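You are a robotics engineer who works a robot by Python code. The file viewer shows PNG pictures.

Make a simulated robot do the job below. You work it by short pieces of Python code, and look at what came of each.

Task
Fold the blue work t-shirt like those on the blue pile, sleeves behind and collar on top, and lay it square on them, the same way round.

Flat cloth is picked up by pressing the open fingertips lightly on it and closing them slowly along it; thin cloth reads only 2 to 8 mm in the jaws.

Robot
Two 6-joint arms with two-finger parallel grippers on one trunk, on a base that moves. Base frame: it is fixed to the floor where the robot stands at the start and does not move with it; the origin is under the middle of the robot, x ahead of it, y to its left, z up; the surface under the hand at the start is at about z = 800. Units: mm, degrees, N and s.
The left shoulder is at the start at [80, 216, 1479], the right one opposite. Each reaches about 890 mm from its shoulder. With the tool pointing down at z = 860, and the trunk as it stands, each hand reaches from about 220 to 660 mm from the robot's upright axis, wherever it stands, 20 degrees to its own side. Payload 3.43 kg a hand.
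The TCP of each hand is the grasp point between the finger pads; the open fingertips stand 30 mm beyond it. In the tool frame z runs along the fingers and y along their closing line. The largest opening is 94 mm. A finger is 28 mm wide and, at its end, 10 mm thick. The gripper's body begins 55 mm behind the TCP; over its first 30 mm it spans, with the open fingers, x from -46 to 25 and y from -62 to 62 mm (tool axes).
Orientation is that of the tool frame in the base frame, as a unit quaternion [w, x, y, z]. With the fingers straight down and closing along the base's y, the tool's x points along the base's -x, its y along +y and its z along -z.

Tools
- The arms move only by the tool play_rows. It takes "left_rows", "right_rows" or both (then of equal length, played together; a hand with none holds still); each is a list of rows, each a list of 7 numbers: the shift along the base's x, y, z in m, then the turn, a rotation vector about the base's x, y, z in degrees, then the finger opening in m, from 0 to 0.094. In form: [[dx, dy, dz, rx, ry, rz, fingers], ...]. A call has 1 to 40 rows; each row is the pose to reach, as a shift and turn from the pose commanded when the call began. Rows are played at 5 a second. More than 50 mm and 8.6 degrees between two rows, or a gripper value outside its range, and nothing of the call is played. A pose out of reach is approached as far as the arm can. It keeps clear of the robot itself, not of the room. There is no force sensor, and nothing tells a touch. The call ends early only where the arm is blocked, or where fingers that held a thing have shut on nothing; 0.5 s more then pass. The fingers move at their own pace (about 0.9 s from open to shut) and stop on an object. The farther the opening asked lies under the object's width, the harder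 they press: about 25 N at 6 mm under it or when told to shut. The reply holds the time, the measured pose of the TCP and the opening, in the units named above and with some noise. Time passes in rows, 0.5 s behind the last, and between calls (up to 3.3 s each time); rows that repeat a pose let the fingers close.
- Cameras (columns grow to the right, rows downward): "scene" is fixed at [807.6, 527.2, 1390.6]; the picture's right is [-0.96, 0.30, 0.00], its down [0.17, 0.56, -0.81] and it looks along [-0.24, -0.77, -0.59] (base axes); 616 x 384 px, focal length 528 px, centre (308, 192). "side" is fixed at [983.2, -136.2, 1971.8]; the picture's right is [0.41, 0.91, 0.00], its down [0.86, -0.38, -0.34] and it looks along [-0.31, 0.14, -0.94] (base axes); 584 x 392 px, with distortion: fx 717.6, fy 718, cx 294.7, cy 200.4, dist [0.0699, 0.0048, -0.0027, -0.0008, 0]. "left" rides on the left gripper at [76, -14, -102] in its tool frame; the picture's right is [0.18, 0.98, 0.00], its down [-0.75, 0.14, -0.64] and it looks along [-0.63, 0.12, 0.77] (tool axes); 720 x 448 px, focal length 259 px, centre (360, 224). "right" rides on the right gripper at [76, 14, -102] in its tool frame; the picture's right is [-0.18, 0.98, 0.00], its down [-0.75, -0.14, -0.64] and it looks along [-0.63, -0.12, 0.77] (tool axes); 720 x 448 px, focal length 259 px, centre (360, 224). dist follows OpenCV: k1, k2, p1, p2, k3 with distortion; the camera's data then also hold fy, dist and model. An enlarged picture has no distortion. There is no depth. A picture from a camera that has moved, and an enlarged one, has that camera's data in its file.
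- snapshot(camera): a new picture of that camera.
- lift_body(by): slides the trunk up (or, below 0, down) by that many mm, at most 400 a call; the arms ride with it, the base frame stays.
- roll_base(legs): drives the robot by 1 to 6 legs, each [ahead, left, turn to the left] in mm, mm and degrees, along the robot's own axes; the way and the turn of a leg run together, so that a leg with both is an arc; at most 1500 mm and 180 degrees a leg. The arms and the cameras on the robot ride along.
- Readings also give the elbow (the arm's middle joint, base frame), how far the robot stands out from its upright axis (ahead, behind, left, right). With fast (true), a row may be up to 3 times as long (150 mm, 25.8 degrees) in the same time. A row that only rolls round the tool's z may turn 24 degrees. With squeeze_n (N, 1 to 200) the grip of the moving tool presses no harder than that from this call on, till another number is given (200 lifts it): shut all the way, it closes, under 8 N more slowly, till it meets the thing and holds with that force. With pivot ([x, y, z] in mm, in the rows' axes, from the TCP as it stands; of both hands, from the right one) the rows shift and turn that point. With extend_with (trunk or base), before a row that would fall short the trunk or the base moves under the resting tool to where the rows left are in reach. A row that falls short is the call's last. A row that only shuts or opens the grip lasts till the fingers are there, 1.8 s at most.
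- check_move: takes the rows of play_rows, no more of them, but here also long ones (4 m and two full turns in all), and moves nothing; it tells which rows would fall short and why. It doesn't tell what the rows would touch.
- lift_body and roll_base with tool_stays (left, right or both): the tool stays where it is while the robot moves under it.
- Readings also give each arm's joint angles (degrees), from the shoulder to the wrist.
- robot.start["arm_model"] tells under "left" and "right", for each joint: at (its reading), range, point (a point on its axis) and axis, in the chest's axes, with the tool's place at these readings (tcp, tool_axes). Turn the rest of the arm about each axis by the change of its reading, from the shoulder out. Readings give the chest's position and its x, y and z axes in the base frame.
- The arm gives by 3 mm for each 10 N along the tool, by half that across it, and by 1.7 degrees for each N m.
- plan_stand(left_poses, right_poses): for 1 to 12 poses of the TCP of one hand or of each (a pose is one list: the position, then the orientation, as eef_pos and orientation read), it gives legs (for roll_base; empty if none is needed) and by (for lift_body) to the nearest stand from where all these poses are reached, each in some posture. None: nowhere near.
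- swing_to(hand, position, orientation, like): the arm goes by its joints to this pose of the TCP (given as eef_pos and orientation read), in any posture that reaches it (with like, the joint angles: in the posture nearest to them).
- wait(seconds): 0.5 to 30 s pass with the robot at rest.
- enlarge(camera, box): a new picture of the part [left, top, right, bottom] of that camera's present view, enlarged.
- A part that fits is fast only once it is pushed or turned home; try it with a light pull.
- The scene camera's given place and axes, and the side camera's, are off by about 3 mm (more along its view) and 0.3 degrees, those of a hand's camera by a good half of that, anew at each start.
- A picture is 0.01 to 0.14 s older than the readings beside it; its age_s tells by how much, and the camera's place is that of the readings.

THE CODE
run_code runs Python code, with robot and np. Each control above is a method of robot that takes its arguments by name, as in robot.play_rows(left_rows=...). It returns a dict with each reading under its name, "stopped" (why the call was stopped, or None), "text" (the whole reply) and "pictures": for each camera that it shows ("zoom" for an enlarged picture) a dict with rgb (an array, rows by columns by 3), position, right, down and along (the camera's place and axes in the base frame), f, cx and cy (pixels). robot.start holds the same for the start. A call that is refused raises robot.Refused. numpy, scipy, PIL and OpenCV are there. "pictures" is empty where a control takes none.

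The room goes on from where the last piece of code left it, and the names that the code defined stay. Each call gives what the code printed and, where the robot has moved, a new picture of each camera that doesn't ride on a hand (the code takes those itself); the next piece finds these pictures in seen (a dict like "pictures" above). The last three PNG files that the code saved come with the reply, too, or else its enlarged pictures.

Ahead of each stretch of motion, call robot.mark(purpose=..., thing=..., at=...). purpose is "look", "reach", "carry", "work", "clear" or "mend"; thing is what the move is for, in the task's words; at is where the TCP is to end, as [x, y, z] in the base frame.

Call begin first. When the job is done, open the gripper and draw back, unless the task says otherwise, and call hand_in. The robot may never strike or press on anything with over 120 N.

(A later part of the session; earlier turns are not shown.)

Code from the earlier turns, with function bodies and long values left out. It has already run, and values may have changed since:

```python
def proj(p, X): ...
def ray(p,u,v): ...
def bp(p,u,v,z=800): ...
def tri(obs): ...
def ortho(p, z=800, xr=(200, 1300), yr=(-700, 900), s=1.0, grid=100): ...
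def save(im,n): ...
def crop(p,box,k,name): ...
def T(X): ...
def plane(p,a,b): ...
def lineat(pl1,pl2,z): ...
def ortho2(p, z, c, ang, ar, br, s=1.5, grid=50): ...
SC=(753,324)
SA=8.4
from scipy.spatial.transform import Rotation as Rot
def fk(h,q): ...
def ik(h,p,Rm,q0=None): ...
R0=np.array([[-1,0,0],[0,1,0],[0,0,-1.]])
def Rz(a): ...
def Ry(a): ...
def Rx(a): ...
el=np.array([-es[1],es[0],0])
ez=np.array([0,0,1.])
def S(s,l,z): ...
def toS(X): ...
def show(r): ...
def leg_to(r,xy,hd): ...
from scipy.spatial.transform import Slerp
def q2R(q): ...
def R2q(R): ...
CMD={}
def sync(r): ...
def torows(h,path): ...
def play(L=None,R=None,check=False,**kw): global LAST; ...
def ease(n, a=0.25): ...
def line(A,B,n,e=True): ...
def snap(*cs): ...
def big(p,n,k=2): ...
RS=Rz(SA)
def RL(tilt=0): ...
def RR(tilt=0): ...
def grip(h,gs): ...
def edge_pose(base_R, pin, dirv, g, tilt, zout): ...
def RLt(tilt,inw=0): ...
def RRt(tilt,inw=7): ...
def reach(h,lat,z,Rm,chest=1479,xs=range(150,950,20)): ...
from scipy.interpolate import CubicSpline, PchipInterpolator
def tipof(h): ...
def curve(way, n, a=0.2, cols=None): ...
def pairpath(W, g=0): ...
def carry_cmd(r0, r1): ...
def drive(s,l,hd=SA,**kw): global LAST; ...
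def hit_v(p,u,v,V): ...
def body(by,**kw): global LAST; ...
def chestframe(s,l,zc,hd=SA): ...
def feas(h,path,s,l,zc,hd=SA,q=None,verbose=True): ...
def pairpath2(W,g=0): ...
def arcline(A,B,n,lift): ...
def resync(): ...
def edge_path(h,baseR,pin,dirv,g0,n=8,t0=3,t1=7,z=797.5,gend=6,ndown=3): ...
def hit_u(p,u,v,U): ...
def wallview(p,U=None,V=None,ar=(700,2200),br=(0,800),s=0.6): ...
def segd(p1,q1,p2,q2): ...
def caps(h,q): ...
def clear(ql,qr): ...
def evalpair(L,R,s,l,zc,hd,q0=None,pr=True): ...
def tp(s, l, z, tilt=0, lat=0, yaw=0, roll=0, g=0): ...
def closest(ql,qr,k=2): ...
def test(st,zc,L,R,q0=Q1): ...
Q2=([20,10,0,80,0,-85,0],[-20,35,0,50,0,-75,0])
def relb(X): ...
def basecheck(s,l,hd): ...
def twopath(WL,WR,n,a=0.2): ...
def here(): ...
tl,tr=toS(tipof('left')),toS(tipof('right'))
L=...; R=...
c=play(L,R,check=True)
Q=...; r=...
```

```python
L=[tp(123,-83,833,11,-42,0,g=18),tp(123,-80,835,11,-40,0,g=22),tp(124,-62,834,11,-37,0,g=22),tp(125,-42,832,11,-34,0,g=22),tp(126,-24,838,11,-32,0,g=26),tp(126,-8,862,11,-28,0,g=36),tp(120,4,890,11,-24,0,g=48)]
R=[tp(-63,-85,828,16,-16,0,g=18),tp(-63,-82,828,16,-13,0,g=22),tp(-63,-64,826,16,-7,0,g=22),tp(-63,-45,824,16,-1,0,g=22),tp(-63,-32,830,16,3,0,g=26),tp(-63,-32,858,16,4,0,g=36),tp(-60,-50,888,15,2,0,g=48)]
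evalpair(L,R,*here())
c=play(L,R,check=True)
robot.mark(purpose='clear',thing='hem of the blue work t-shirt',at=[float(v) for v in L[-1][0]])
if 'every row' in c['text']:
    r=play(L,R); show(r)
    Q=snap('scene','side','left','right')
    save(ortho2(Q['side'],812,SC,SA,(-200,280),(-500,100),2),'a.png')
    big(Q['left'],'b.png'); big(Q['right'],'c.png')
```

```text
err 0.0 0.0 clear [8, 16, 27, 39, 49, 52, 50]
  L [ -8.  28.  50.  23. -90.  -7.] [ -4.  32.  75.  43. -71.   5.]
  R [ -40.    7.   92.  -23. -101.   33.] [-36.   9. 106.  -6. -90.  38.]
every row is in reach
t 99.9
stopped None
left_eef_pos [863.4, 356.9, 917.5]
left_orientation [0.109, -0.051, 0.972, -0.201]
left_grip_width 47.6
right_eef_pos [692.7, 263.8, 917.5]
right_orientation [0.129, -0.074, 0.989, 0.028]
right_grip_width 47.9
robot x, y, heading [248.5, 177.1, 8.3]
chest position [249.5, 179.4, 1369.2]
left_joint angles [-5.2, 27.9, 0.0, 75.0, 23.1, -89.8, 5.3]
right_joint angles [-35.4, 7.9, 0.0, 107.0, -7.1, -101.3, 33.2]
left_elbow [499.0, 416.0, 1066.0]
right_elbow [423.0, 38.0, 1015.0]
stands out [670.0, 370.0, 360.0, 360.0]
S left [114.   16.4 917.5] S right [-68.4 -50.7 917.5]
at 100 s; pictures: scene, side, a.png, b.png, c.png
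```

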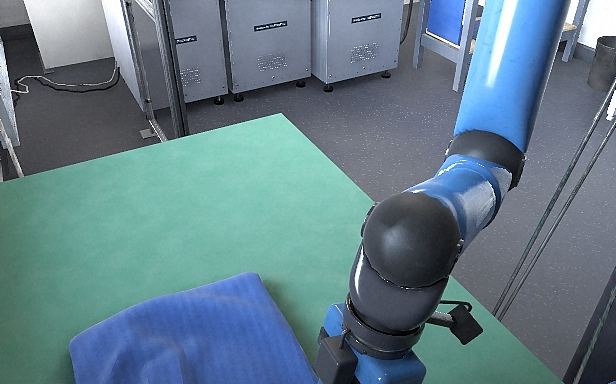

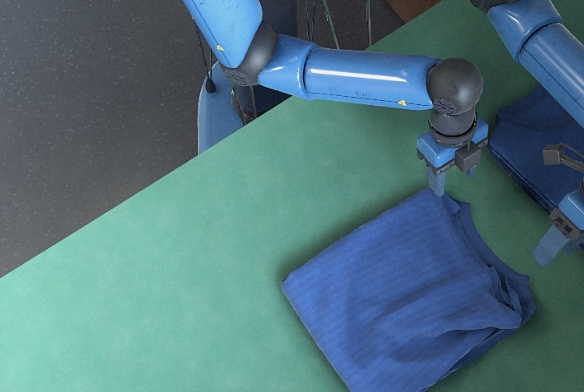

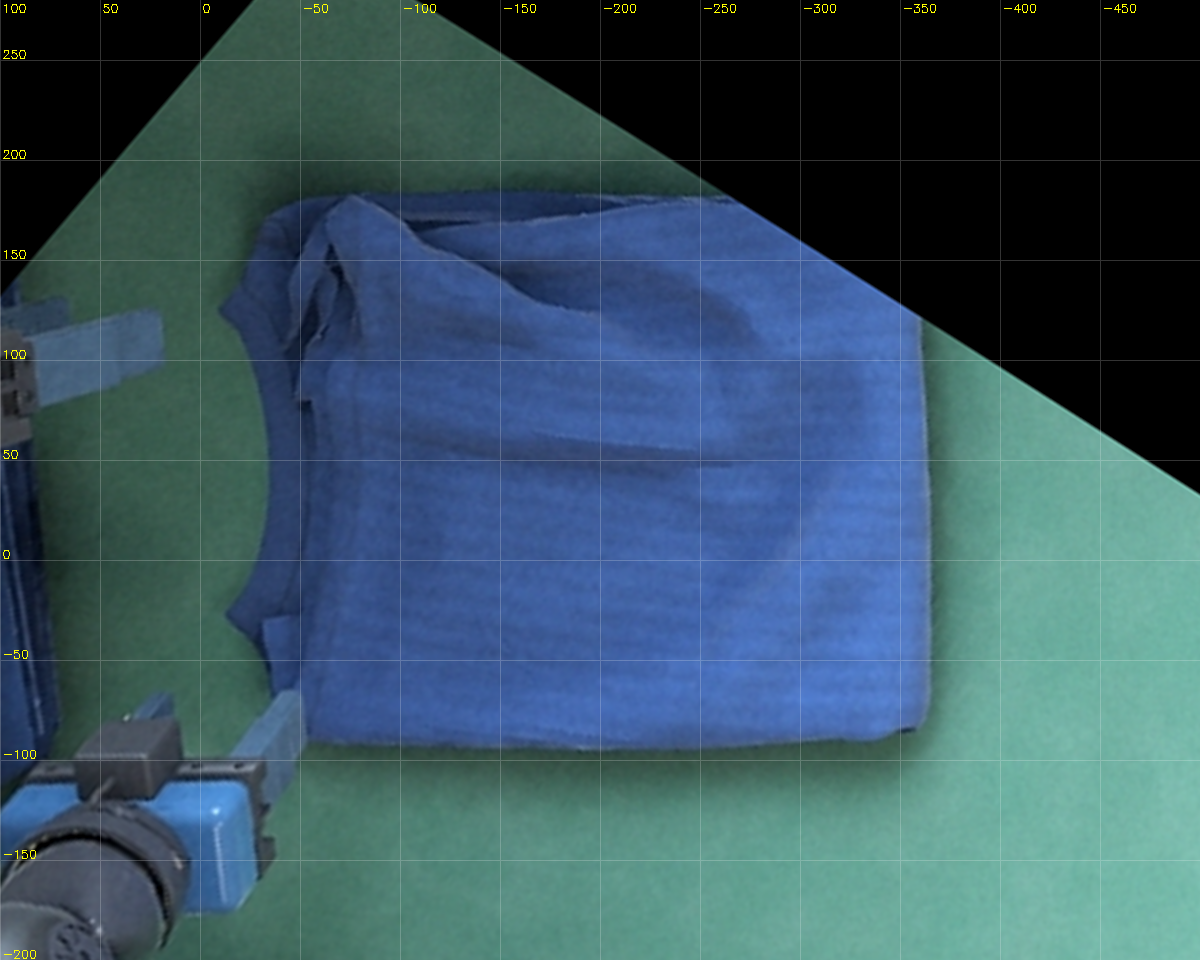

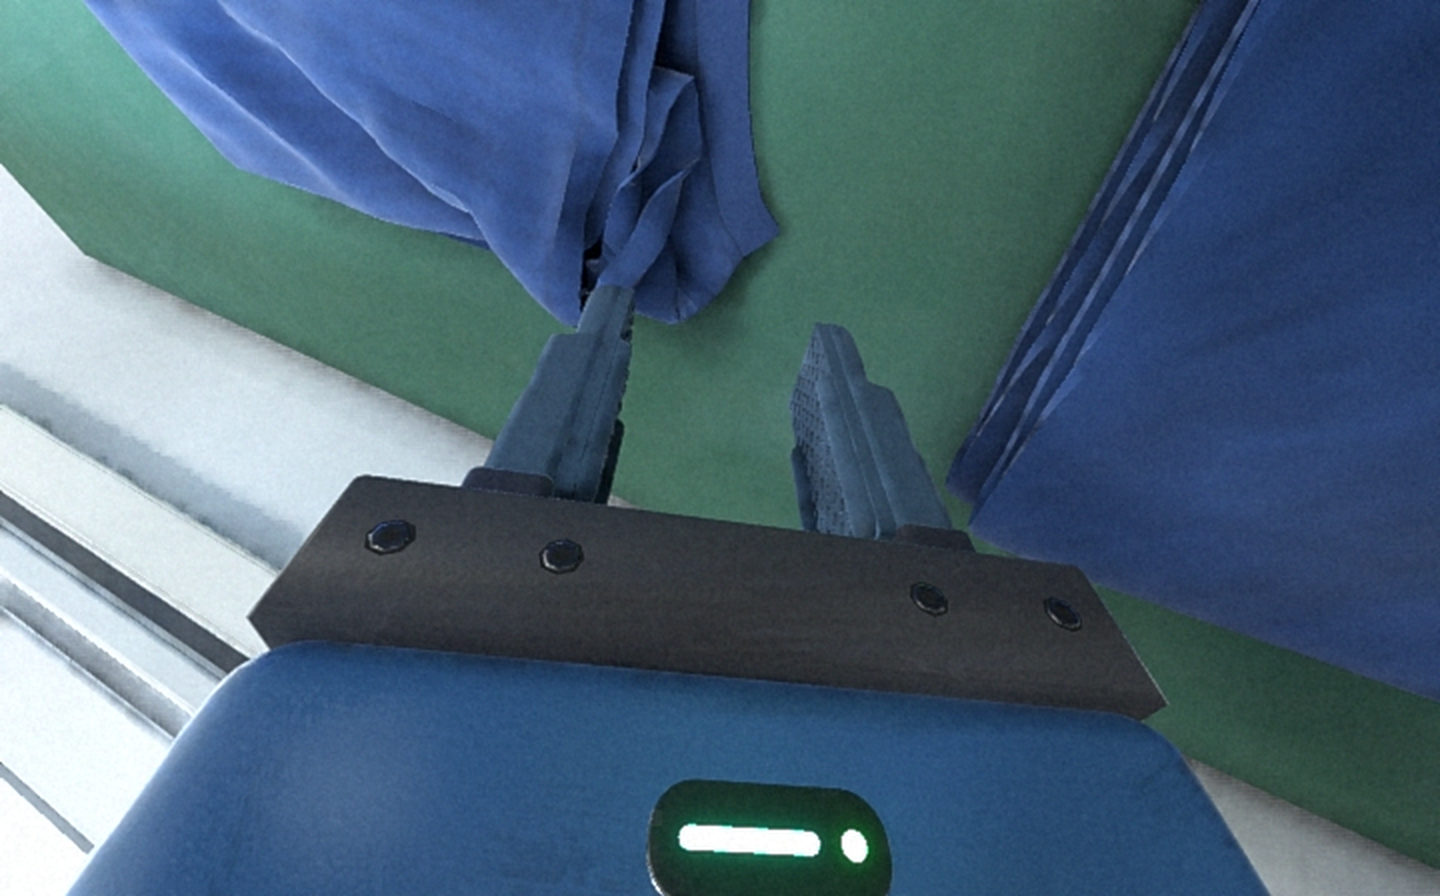

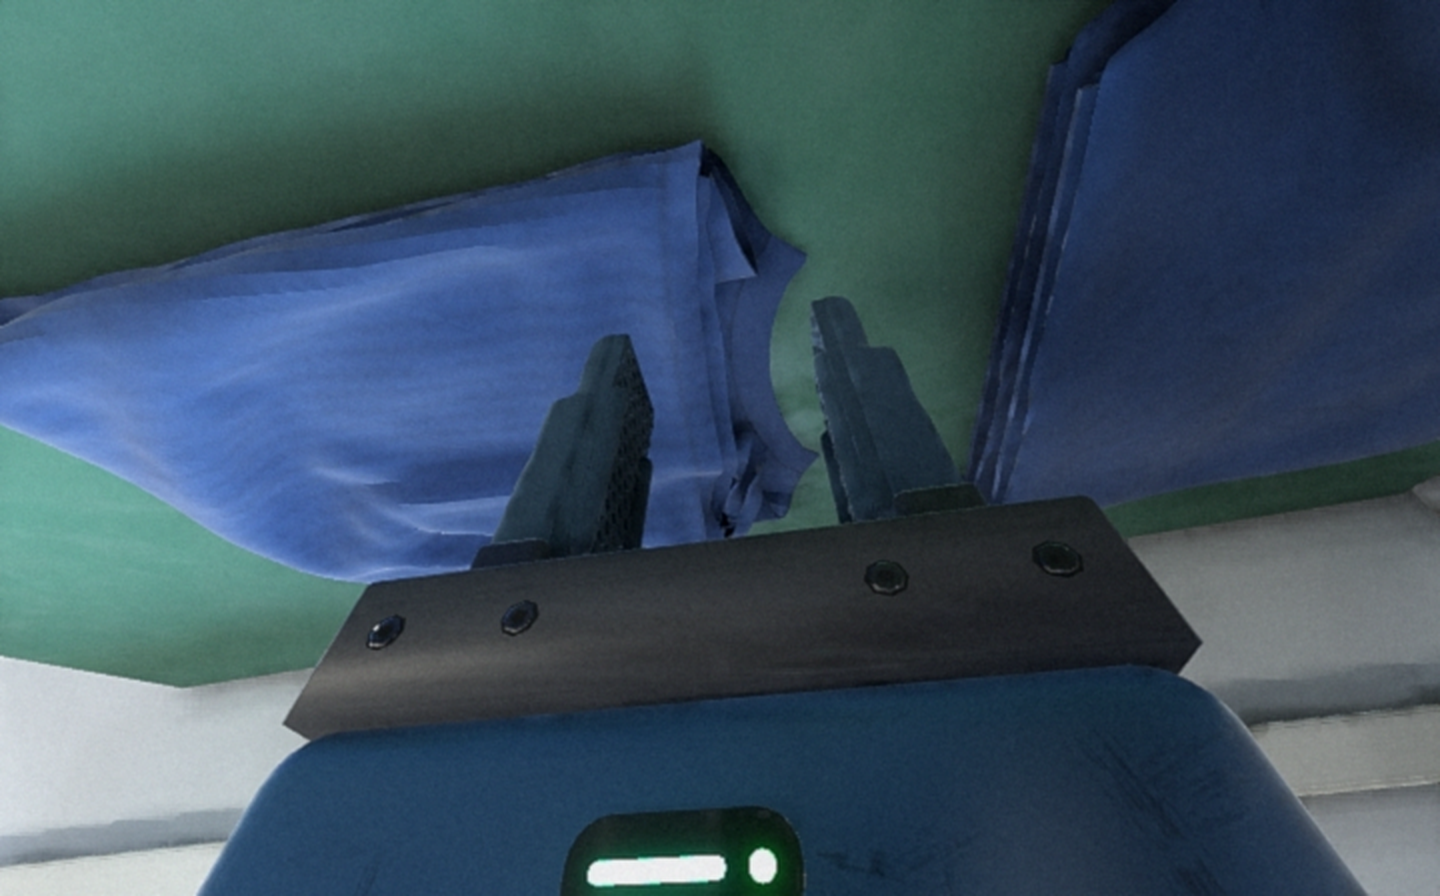

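```python
QP=Q
za=robot.enlarge(camera='side',box=[440,230,560,370])['pictures']['zoom']
zb=robot.enlarge(camera='left',box=[220,20,420,180])['pictures']['zoom']
save(np.vstack([za['rgb'],zb['rgb'][:,68:652]]),'a.png')
PC=(571.6,504.4);PA=16.5
a=ortho2(QP['left'],824,PC,PA,(-50,420),(-220,200),1.7)
b=ortho2(QP['right'],824,PC,PA,(-50,420),(-220,200),1.7)
save(np.hstack([a,b]),'b.png')
a=ortho2(QP['left'],820,SC,SA,(-130,230),(-220,40),2.5)
b=ortho2(QP['right'],820,SC,SA,(-130,230),(-220,40),2.5)
save(np.hstack([a,b]),'c.png')
```

```text
at 100 s; pictures: a.png, b.png, c.png
```

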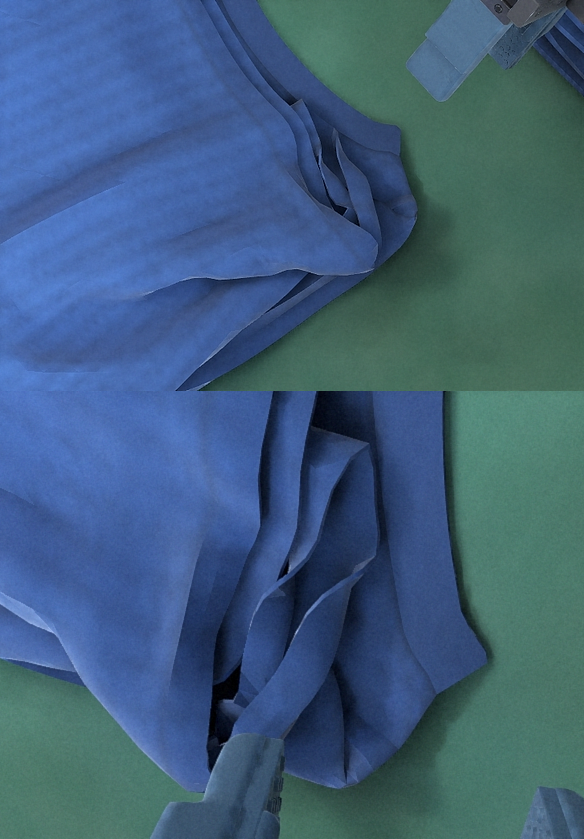

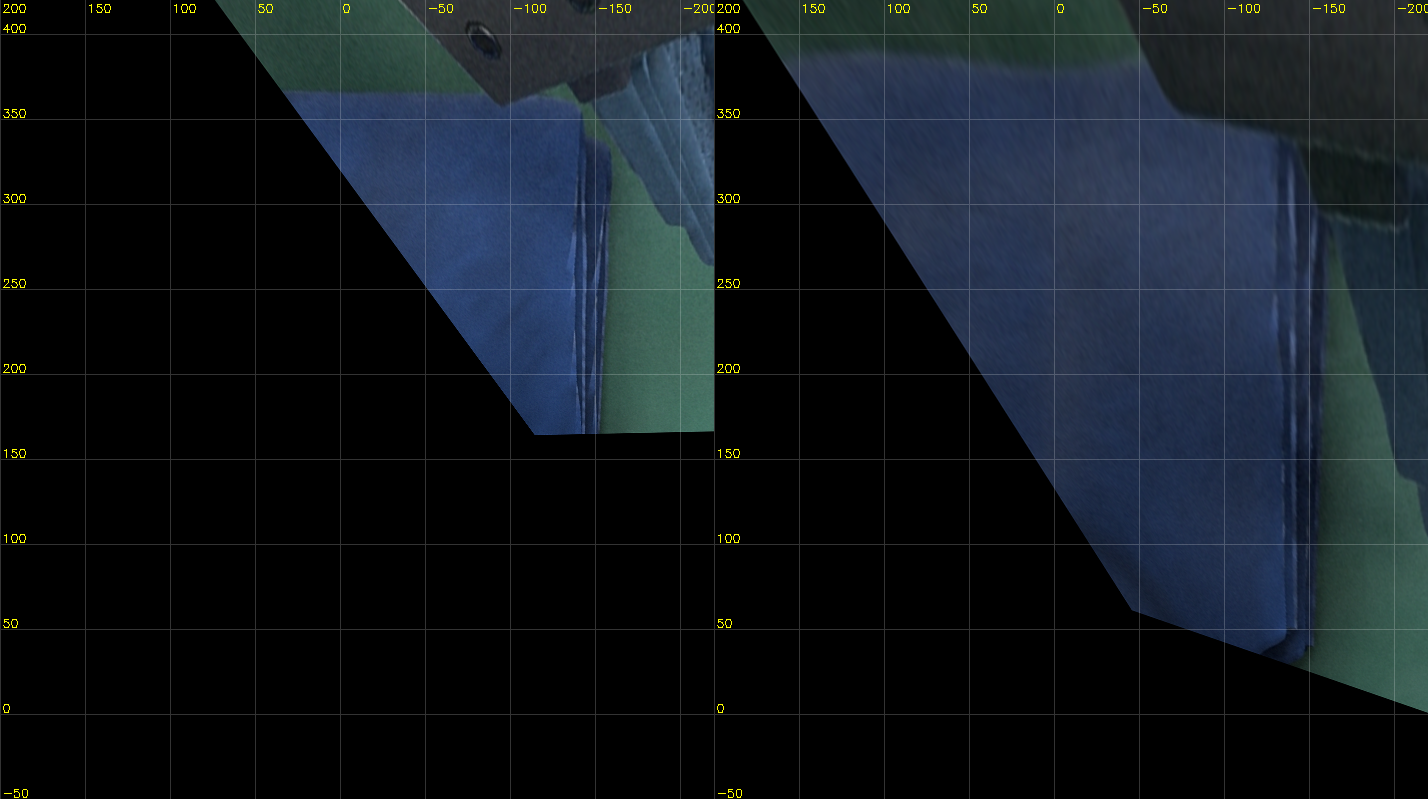

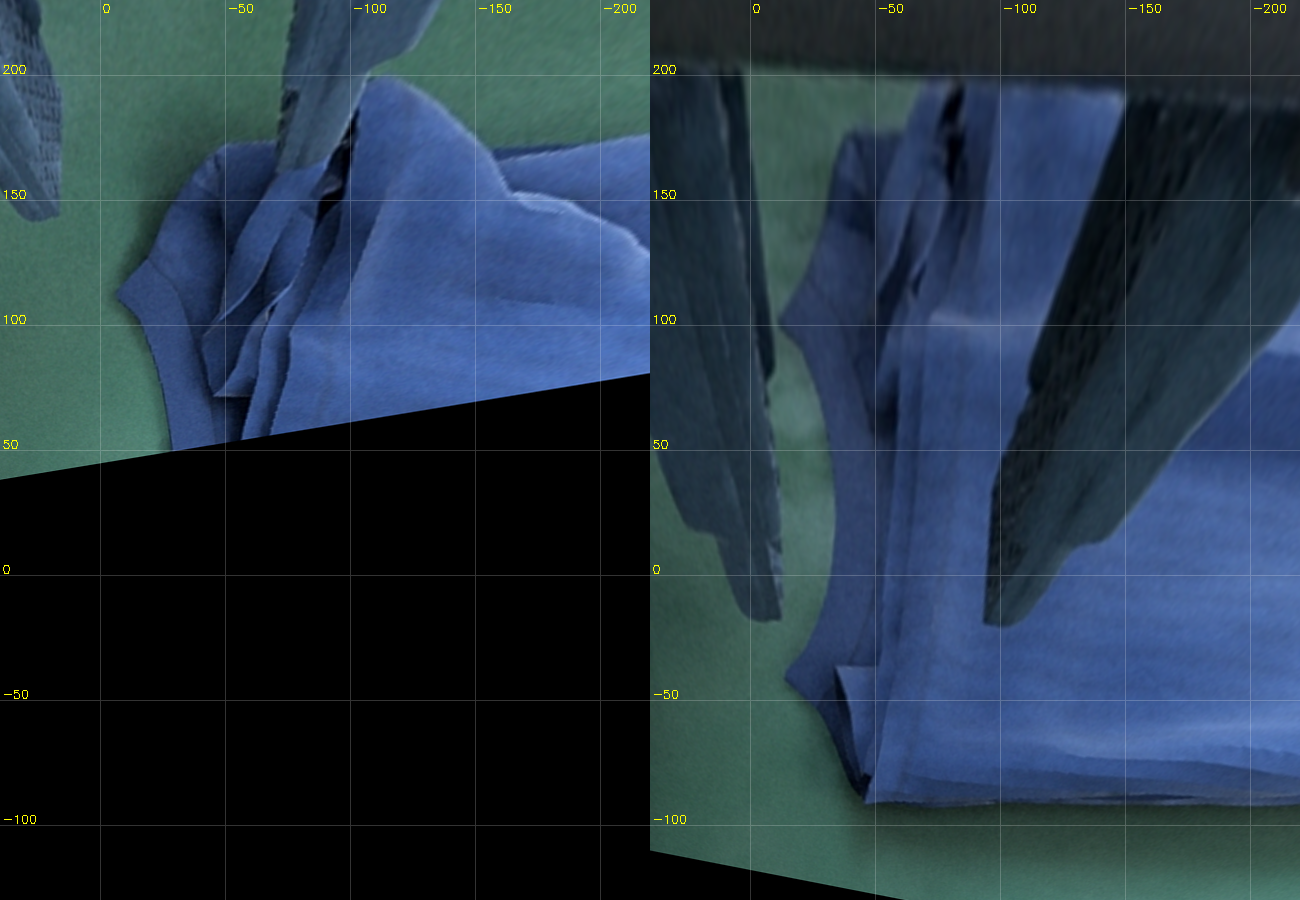

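```python
ea=np.array([np.cos(np.radians(PA)),np.sin(np.radians(PA)),0]); eb=np.array([-ea[1],ea[0],0])
def PL(a,b,z): return np.array([PC[0],PC[1],0])+a*ea+b*eb+z*ez
def toP(X):
    d=np.asarray(X,float)-[PC[0],PC[1],0]; return np.round([d@ea,d@eb,d[2]],1)
HALF=110
def held(W,g=0):
    # columns: s,l,z of the middle between the fingertips, yaw of the line, tilt L, tilt R, lean L, lean R
    L=[];R=[]
    for s,l,z,yaw,tL,tR,aL,aR in W:
        d=HALF*np.array([np.cos(np.radians(yaw)),np.sin(np.radians(yaw))])
        L.append(tp(s-d[0],l-d[1],z,tL,aL,yaw,g=g)); R.append(tp(s+d[0],l+d[1],z,tR,aR,yaw,g=g))
    return L,R
def room(out,s,l,zc,hd):
    o,Qm=chestframe(s,l,zc,hd); sh=1e9; tb=1e9; stay=1e9; wall=1e9
    stays=[(np.array([200,115,290-zc]),np.array([-10,-30,1400-zc])),(np.array([200,115,290-zc]),np.array([-30,121,1400-zc])),(np.array([140,-158,290-zc]),np.array([-80,-140,1400-zc]))]
    for x in out:
        for h,q in (('left',x[3]),('right',x[4])):
            for i,(a,b,rr) in enumerate(caps(h,q)):
                if i>0: stay=min(stay,min(segd(a,b,c,d)-rr for c,d in stays))
                for t in np.linspace(0,1,8):
                    p=T(o+Qm@(a+(b-a)*t))
                    sh=min(sh,np.linalg.norm([max(400-p[0],0),max(350-p[1],0),max(1330-p[2],0)])-rr)
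                    wall=min(wall,697-p[1]-rr)
                    if i<7 and p[0]>360: tb=min(tb,p[2]-rr-(828 if p[1]>220 and p[0]>620 else 800))
    return dict(shelf=int(sh),table=int(tb),stay=int(stay),wall=int(wall))
YP=PA-SA-90
td=toS(PL(345,0,0)); fin=toS(PL(72,0,0)); print(td,fin,YP)
KEY=[[42,-45,800,0,12,12,-9,-9],[42,-80,805,0,12,12,-12,-12],[50,-120,960,-5,22,18,0,0],[80,-130,1100,-22,35,28,18,22],[130,20,1140,-52,22,18,42,45],[td[0],td[1],1135,YP,0,0,60,60],
     [(td[0]+fin[0])/2,(td[1]+fin[1])/2,985,YP,0,0,55,55],[fin[0],fin[1],850,YP,0,0,55,55]]
Lk,Rk=held(KEY)
for st in [(-505,-130,15),(-497,-200,20),(-492,-250,25),(-500,-160,25)]:
    zc=1369
    print(st,basecheck(st[0],st[1],SA+st[2]))
    o=evalpair(Lk,Rk,st[0],st[1],zc,SA+st[2],Q2); print('  errs',[(round(x[0]),round(x[1])) for x in o],room(o,st[0],st[1],zc,SA+st[2]))
```

```text
[188.5 253.6   0. ] [-81.8 215.1   0. ] -81.9
(-505, -130, 15) leg R 410, leg L 243, stays 28, wall 290, u,v [290.1  69.4]
err 0.0 0.0 clear [14, 4, -37, 28, 60, 63, 63, 63]
  L [ -48.  -12.   92.  -26. -111. -141.] [ 30.  35. 124.  39. -51.  22.]
  R [ -59.    9.   41.  -52. -106.   25.] [  1.  44. 112.   3. -71. 165.]
  errs [(0, 0), (0, 0), (0, 0), (0, 0), (0, 0), (0, 0), (0, 0), (0, 0)] {'shelf': -11, 'table': 21, 'stay': 18, 'wall': 66}
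(-497, -200, 20) leg R 346, leg L 301, stays 29, wall 346, u,v [295.4  -0.8]
err 0.0 0.0 clear [38, 28, -14, 42, 60, 63, 63, 52]
  L [ -43.   -3.   80.  -20. -111. -147.] [ 32.  41. 128.  43. -56.  13.]
  R [ -59.   18.   31.  -54. -106.   31.] [ -2.  49. 113.  -2. -70. 171.]
  errs [(0, 0), (0, 0), (0, 0), (0, 0), (0, 0), (0, 0), (0, 0), (0, 0)] {'shelf': 21, 'table': 21, 'stay': 48, 'wall': 66}
(-492, -250, 25) leg R 299, leg L 344, stays 19, wall 385, u,v [298.5 -51. ]
err 0.0 10.0 clear [54, 42, 0, 51, 60, 63, 63, 50]
  L [ -39.    5.   66.  -14. -110. -150.] [ 30.  48. 129.  45. -57.   6.]
  R [ -56.   23.   18.  -54. -107.   36.] [ -2.  53. 113.  -5. -68. 172.]
  errs [(0, 0), (0, 0), (0, 0), (0, 0), (0, 0), (0, 0), (0, 0), (0, 10)] {'shelf': 21, 'table': 28, 'stay': 53, 'wall': 66}
(-500, -160, 25) leg R 387, leg L 257, stays 23, wall 295, u,v [294.   39.3]
err 0.0 0.0 clear [19, 11, -33, 34, 60, 63, 63, 63]
  L [ -52.   -5.   80.  -22. -109. -140.] [ 20.  41. 121.  39. -51.  17.]
  R [ -54.    9.   54.  -53. -109.   26.] [ 10.  41. 119.   2. -74. 168.]
  errs [(0, 0), (0, 0), (0, 0), (0, 0), (0, 0), (0, 0), (0, 0), (0, 0)] {'shelf': 12, 'table': 21, 'stay': 45, 'wall': 66}
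at 100 s; pictures: none, as the robot has not moved
```

```python
def held(W,g=0):
    L=[];R=[]
    for s,l,z,yaw,tL,tR,aL,aR in W:
        d=HALF*np.array([np.cos(np.radians(yaw)),np.sin(np.radians(yaw))])
        L.append(tp(s-d[0],l-d[1],z,tL,aL,yaw,g=g)); R.append(tp(s+d[0],l+d[1],z,tR,aR,yaw,180,g=g))
    return L,R
KEY=[[42,-45,800,0,10,12,-9,-9],[42,-80,805,0,10,12,-12,-12],[42,-80,870,0,14,14,-10,-6],[46,-78,970,-6,24,18,-4,6],[72,-60,1100,-25,36,26,16,26],[125,40,1142,-54,22,16,45,48],[td[0],td[1],1135,YP,0,0,66,66],
     [(td[0]+fin[0])/2,(td[1]+fin[1])/2,985,YP,0,0,58,58],[fin[0],fin[1],850,YP,0,0,52,52]]
Lk,Rk=held(KEY)
Q3=([-20,5,0,90,0,-85,10],[-18,45,0,35,0,-70,-140])
for st in [(-498,-195,20),(-500,-215,20)]:
    print(st,basecheck(st[0],st[1],SA+st[2]))
    o=evalpair(Lk,Rk,st[0],st[1],1369,SA+st[2],Q3); print('  errs',[(round(x[0]),round(x[1])) for x in o],room(o,st[0],st[1],1369,SA+st[2]))
print([basecheck(-520+22*t,-72-128*t,SA+20*t) for t in (0,.25,.5,.75,1)])
```

```text
(-498, -195, 20) leg R 351, leg L 296, stays 30, wall 341, u,v [294.6   4.2]
err 0.0 0.0 clear [31, 23, 17, 24, 78, 122, 98, 85, 56]
  L [ -32.   -3.   82.   -7. -110. -142.] [ 31.  38. 134.  39. -58.  12.]
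  R [ -58.   17.   33.  -50. -103. -146.] [ -8.  46. 110.  -3. -65. -13.]
  errs [(0, 0), (0, 0), (0, 0), (0, 0), (0, 0), (0, 0), (0, 0), (0, 0), (0, 0)] {'shelf': 31, 'table': 27, 'stay': 48, 'wall': 66}
(-500, -215, 20) leg R 332, leg L 317, stays 33, wall 361, u,v [291.9 -15.7]
err 0.0 190.9 clear [44, 47, 48, 90, 127, 113, 62, 31, 19]
  L [ -29.    0.   78.   -4. -110. -144.] [ 32.  40. 134.  40. -58.   9.]
  R [ -59.   52.    2.  -68.  -69. -138.] [-11.  85.  12.  -6. -52.  22.]
  errs [(0, 1), (0, 8), (0, 52), (0, 116), (0, 189), (0, 191), (0, 49), (0, 75), (0, 62)] {'shelf': 34, 'table': -9, 'stay': 51, 'wall': 66}
['leg R 433, leg L 222, stays 27, wall 267, u,v [277.4 128. ]', 'leg R 411, leg L 245, stays 26, wall 286, u,v [281.6  95.8]', 'leg R 393, leg L 264, stays 27, wall 307, u,v [285.9  63.6]', 'leg R 372, leg L 281, stays 28, wall 328, u,v [290.2  31.4]', 'leg R 346, leg L 301, stays 30, wall 346, u,v [294.4  -0.8]']
at 100 s; pictures: none, as the robot has not moved
```

```python
robot.mark(purpose='reach',thing='folded blue work t-shirt, both shoulder corners',at=[float(v) for v in S(-68,-55,830)])
r=drive(-497,-190,SA+20); show(r); print(r.get('cut short'))
resync()
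tl,tr=toS(tipof('left')),toS(tipof('right')); print(tl,tr)
b=here(); print(basecheck(b[0],b[1],b[3]))
Q=snap('left','right'); QP2=Q
a=ortho2(Q['left'],824,PC,PA,(-50,420),(-220,200),1.7)
b=ortho2(Q['right'],824,PC,PA,(-50,420),(-220,200),1.7)
save(np.hstack([a,b]),'a.png')
```

```text
base in S [-493.  -187.9    0. ] cmd-meas [array([ 1.9,  4.2, -1. ]), array([ 2.3,  3.5, -0.1])]
t 101.9
stopped None
left_eef_pos [807.9, 441.3, 917.8]
left_orientation [0.142, -0.218, 0.949, -0.179]
left_grip_width 47.6
right_eef_pos [678.9, 296.1, 917.0]
right_orientation [0.122, -0.244, 0.961, 0.05]
right_grip_width 47.9
robot x, y, heading [292.7, 66.1, 28.3]
chest position [291.2, 65.5, 1369.1]
left_joint angles [-5.3, 27.9, 0.0, 75.0, 23.1, -89.8, 5.4]
right_joint angles [-35.4, 7.8, 0.0, 107.0, -7.1, -101.2, 33.2]
left_elbow [444.0, 374.0, 1066.0]
right_elbow [501.0, -8.0, 1015.0]
stands out [670.0, 400.0, 350.0, 380.0]
S left [ 71.4 108.  917.8] S right [-77.4 -16.8 917. ]
None
[ 80.5  98.3 890.9] [-70.5 -13.1 888. ]
leg R 356, leg L 289, stays 25, wall 335, u,v [299.9  11.1]
at 102 s; pictures: scene, side, a.png
```

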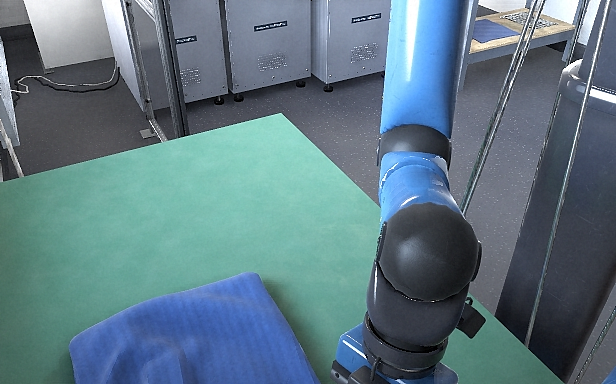

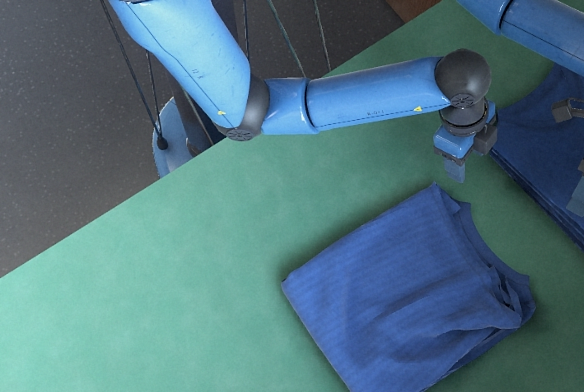

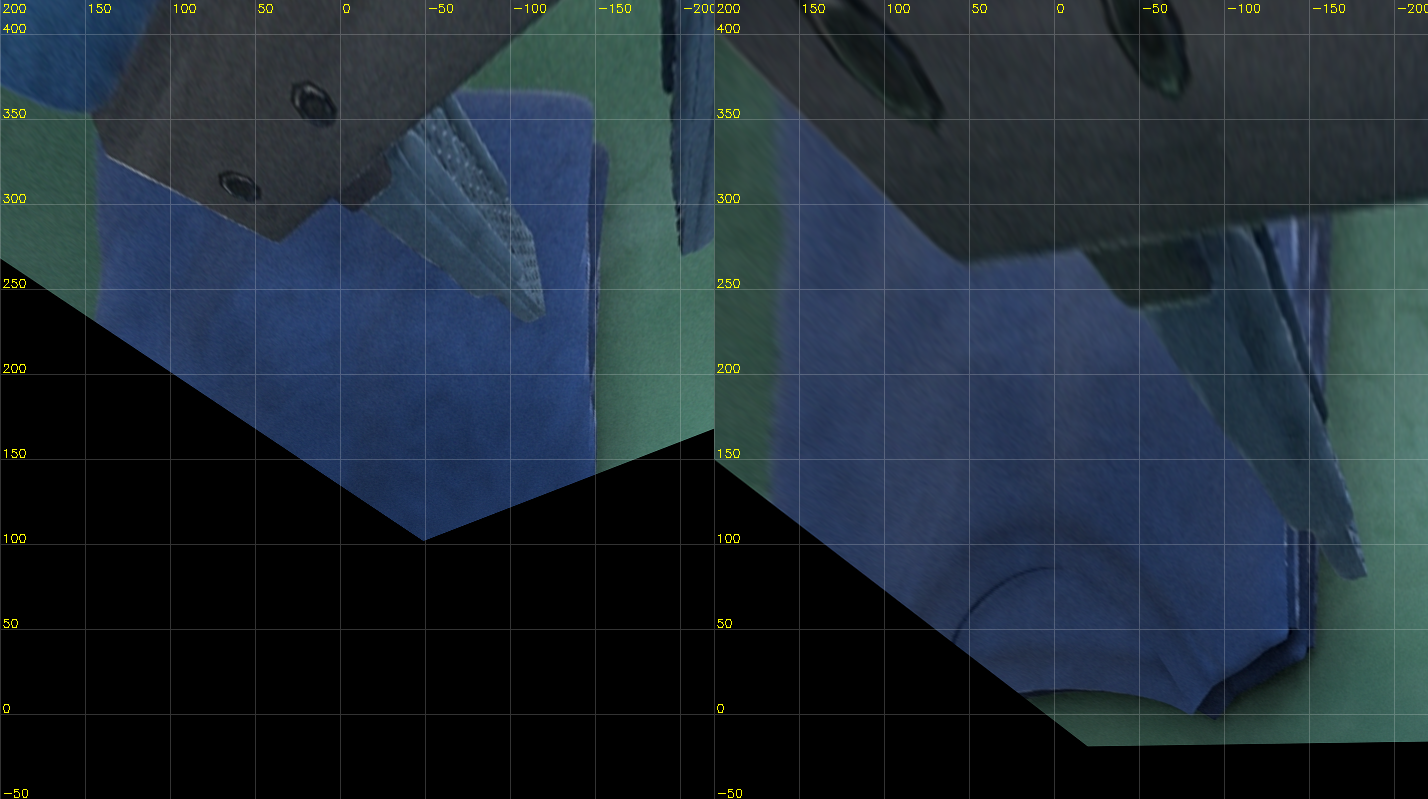

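```python
RN=RS@Ry(-10)@R0; RF=RS@Ry(-12)@Rz(180)@R0
pinL=S(-68,-84,0); pinR=S(152,-100,0)
hL=(*edge_pose(RN,pinL,el,58,9,846),58); hR=(*edge_pose(RF,pinR,el,88,6,862),88)
def via(h,mids,end,n,roll=None):
    p0,Ra,g0=CMD[h]; pts=np.array([p0]+[np.array(m) for m in mids]+[end[0]])
    ts=ease(n,0.15); P_=CubicSpline(np.linspace(0,1,len(pts)),pts,bc_type='natural')(ts)
    sl=Slerp([0,1],Rot.from_matrix([Ra,end[1]])); tr_=ease(n,0.06)
    return [(p,sl(min(t,1)).as_matrix(),g0+(end[2]-g0)*t) for p,t in zip(P_,tr_)]
print(Rot.from_matrix(hR[1]@CMD['right'][1].T).as_rotvec(degrees=True))
n=21
L=via('left',[S(30,135,918),S(-45,120,916),S(-76,40,902)],hL,n)
R=via('right',[S(-30,-85,922),S(45,-125,926),S(115,-100,916)],hR,n)
o=evalpair(L,R,*here()); print(room(o,*here()[:4]))
c=play(L,R,check=True)
```

```text
[-37.96152505  -7.02788305 157.43124101]
err 0.0 0.0 clear [54, 64, 79, 96, 115, 133, 146, 152, 157, 160, 160, 155, 148, 139, 126, 106, 86, 68, 52, 38, 30]
  L [ -29.    5.   76.    7. -103.   -3.] [ -1.  27. 107.  23. -90.  11.]
  R [ -35.    7.   62.  -12. -109. -145.] [-12.  35. 109.  -2. -91.  28.]
{'shelf': 50, 'table': 101, 'stay': 52, 'wall': 266}
every row is in reach
at 102 s; pictures: scene, side
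```

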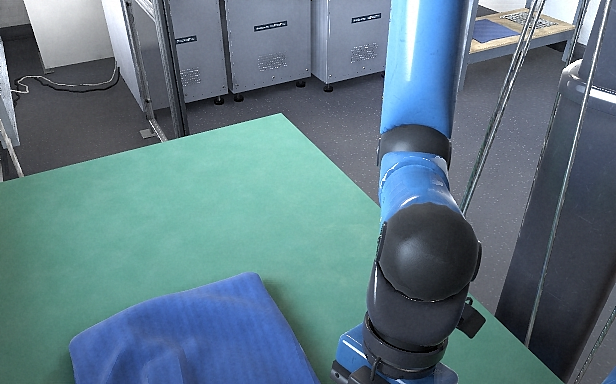

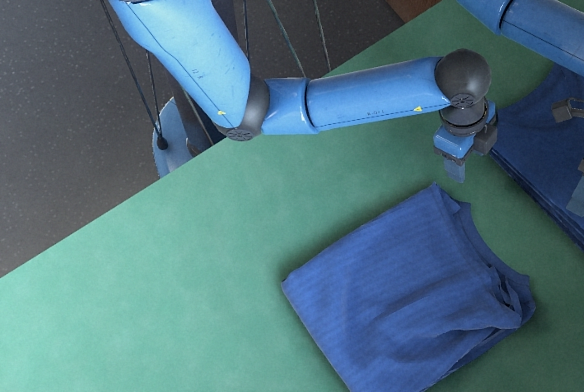

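```python
r=play(L,R); show(r)
Q=snap('left','right'); QG=Q
a=ortho2(Q['left'],808,SC,SA,(-130,60),(-170,40),3)
b=ortho2(Q['right'],808,SC,SA,(40,230),(-170,40),3)
save(np.hstack([a,b]),'a.png'); big(Q['left'],'b.png'); big(Q['right'],'c.png')
```

```text
t 106.7
stopped None
left_eef_pos [687.5, 263.9, 879.6]
left_orientation [0.093, -0.082, 0.99, -0.07]
left_grip_width 56.6
right_eef_pos [905.0, 293.3, 895.7]
right_orientation [0.045, 0.99, 0.078, 0.107]
right_grip_width 87.9
robot x, y, heading [292.6, 66.2, 28.3]
chest position [290.7, 66.6, 1369.1]
left_joint angles [-29.2, 6.3, 0.0, 102.3, 7.1, -97.1, 11.7]
right_joint angles [-16.3, 35.0, 0.0, 61.9, -11.8, -90.8, -145.1]
left_elbow [334.0, 293.0, 1013.0]
right_elbow [633.0, 83.0, 1094.0]
stands out [720.0, 400.0, 350.0, 380.0]
S left [-73.6 -49.9 879.6] S right [145.9 -52.6 895.7]
at 107 s; pictures: scene, side, a.png, b.png, c.png
```

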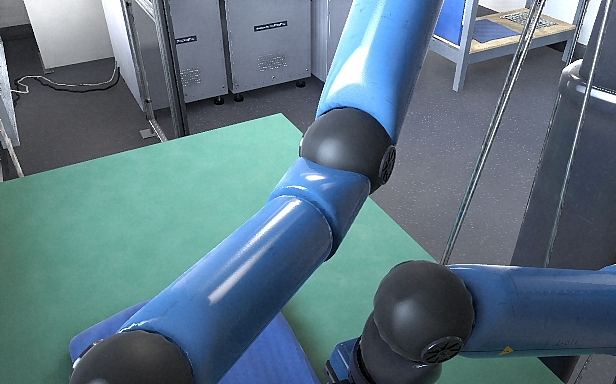

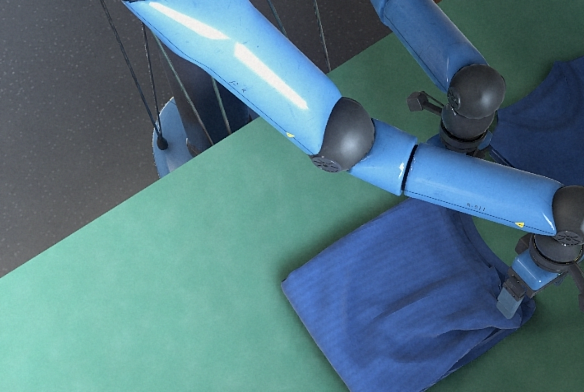

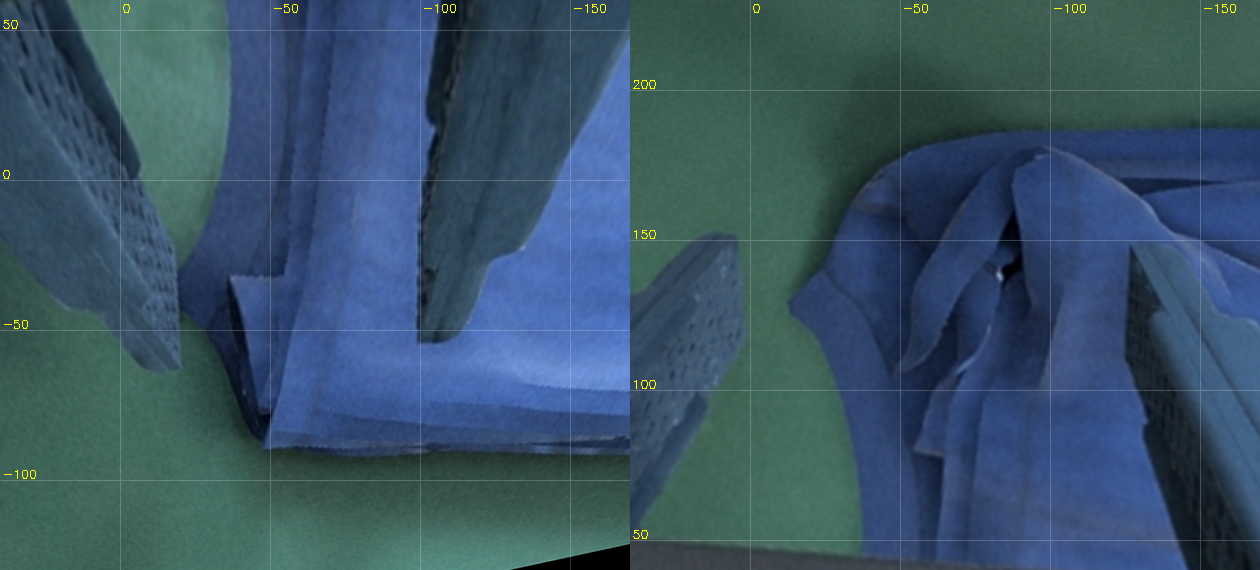

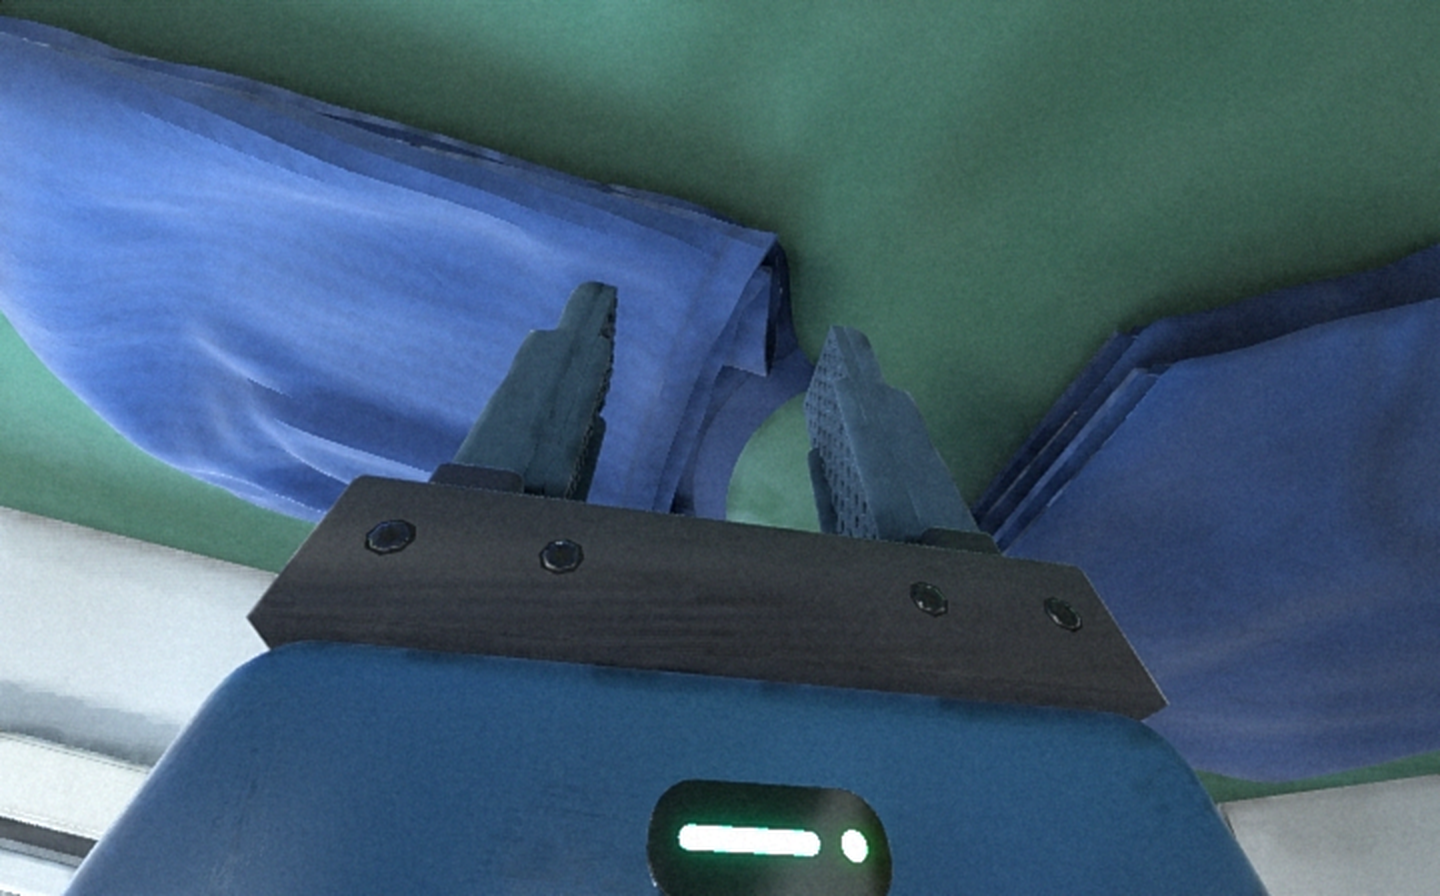

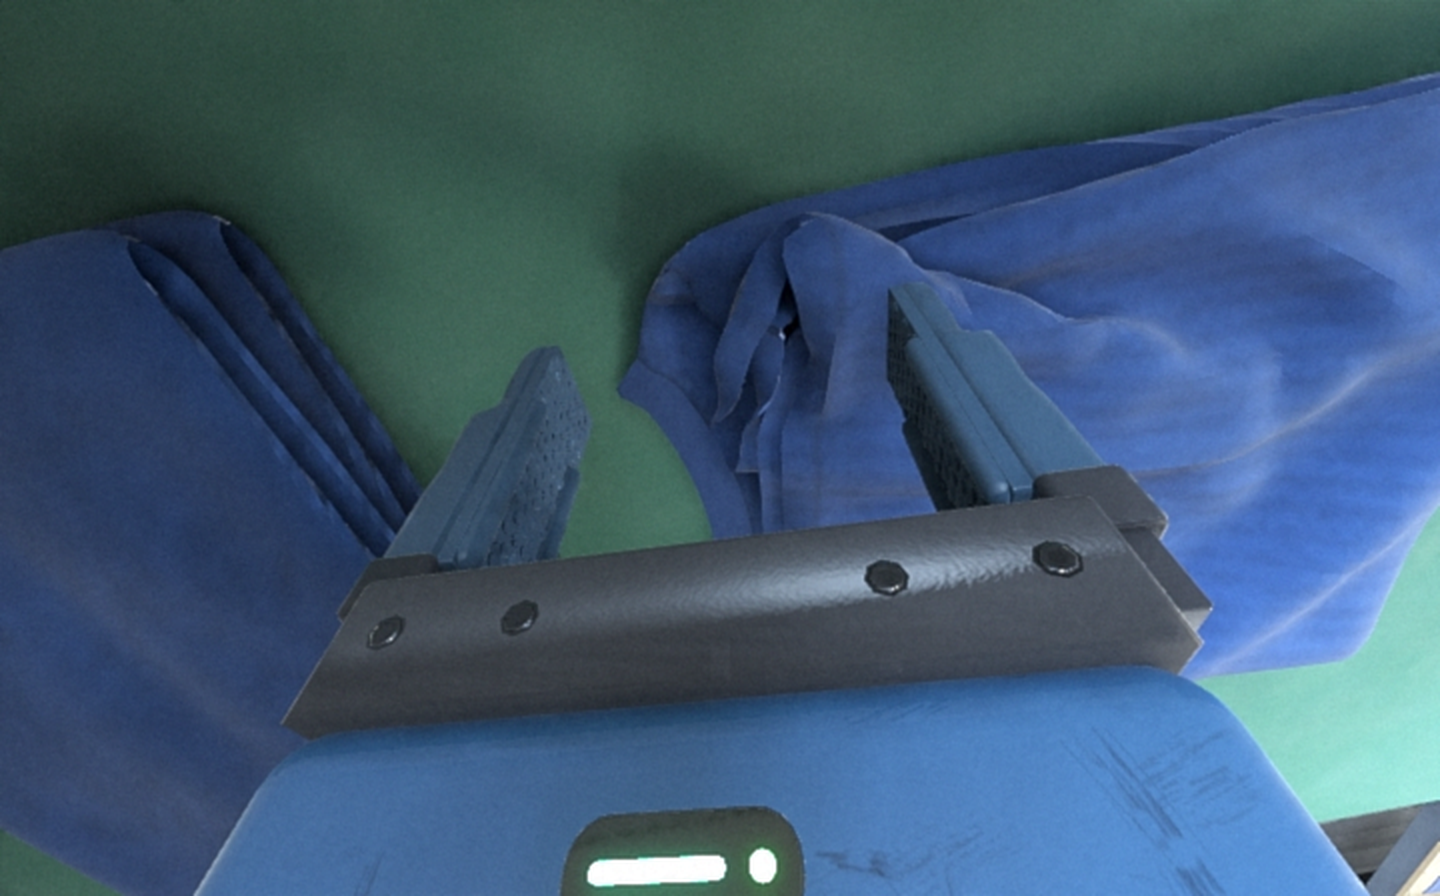

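```python
resync()
def edge_path2(h,baseR,pin0,pin1,dirv,g0,t0,t1,zin,n=11,gend=11,ndown=5):
    p,Rm=edge_pose(baseR,pin0,dirv,g0,t0,800)
    out=line(CMD[h],(p,Rm,g0),ndown); out+=[out[-1]]
    for k in range(1,n+1):
        f=k/n; g=g0+(gend-g0)*f; t=t0+(t1-t0)*min(1,f*1.5)
        z=max(800,zin-g*np.sin(np.radians(t)))
        p,Rm=edge_pose(baseR,pin0+(pin1-pin0)*f,dirv,g,t,z); out.append((p,Rm,g if k<n else 0))
    return out+[out[-1]]
L=edge_path2('left',RN,S(-67,-85,0),S(-67,-85,0),el,60,9.5,13,807.5)
R=edge_path2('right',RF,S(154,-103,0),S(154,-89,0),el,86,8.5,13,809.5)
o=evalpair(L,R,*here())
c=play(L,R,check=True)
if 'every row' in c['text']:
    r=play(L,R); show(r); print([ (CMD[h][0]-r[h+'_eef_pos']).round(1) for h in CMD])
    Q=snap('left','right'); big(Q['left'],'a.png'); big(Q['right'],'b.png')
    z3=robot.enlarge(camera='side',box=[400,160,570,350])['pictures']['zoom']; save(z3['rgb'],'c.png')
```

```text
err 0.0 0.0 clear [30, 30, 29, 30, 30, 30, 29, 29, 29, 28, 28, 28, 27, 27, 26, 25, 25, 25]
  L [-30.   5.  95.   7. -96.  10.] [-29.   6. 102.  11. -88.  12.]
  R [ -17.   35.   44.  -18.  -89. -145.] [ -16.   38.   60.  -12.  -79. -142.]
every row is in reach
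t 111.0
stopped None
left_eef_pos [692.5, 241.6, 837.6]
left_orientation [0.099, -0.08, 0.986, -0.108]
left_grip_width 7.6
right_eef_pos [910.5, 269.0, 841.6]
right_orientation [0.107, 0.984, 0.083, 0.115]
right_grip_width 9.7
robot x, y, heading [292.6, 66.2, 28.3]
chest position [289.1, 66.1, 1369.2]
left_joint angles [-30.2, 5.8, 0.0, 94.7, 11.1, -87.7, 11.8]
right_joint angles [-16.2, 36.8, 0.0, 48.1, -18.0, -82.9, -143.1]
left_elbow [331.0, 292.0, 1012.0]
right_elbow [639.0, 88.0, 1101.0]
stands out [720.0, 400.0, 350.0, 380.0]
S left [-71.9 -72.7 837.6] S right [147.8 -77.4 841.6]
[array([-0.3, -0.4, -2.6]), array([-0.1,  0.4, -4.7])]
at 113 s; pictures: scene, side, a.png, b.png, c.png
```

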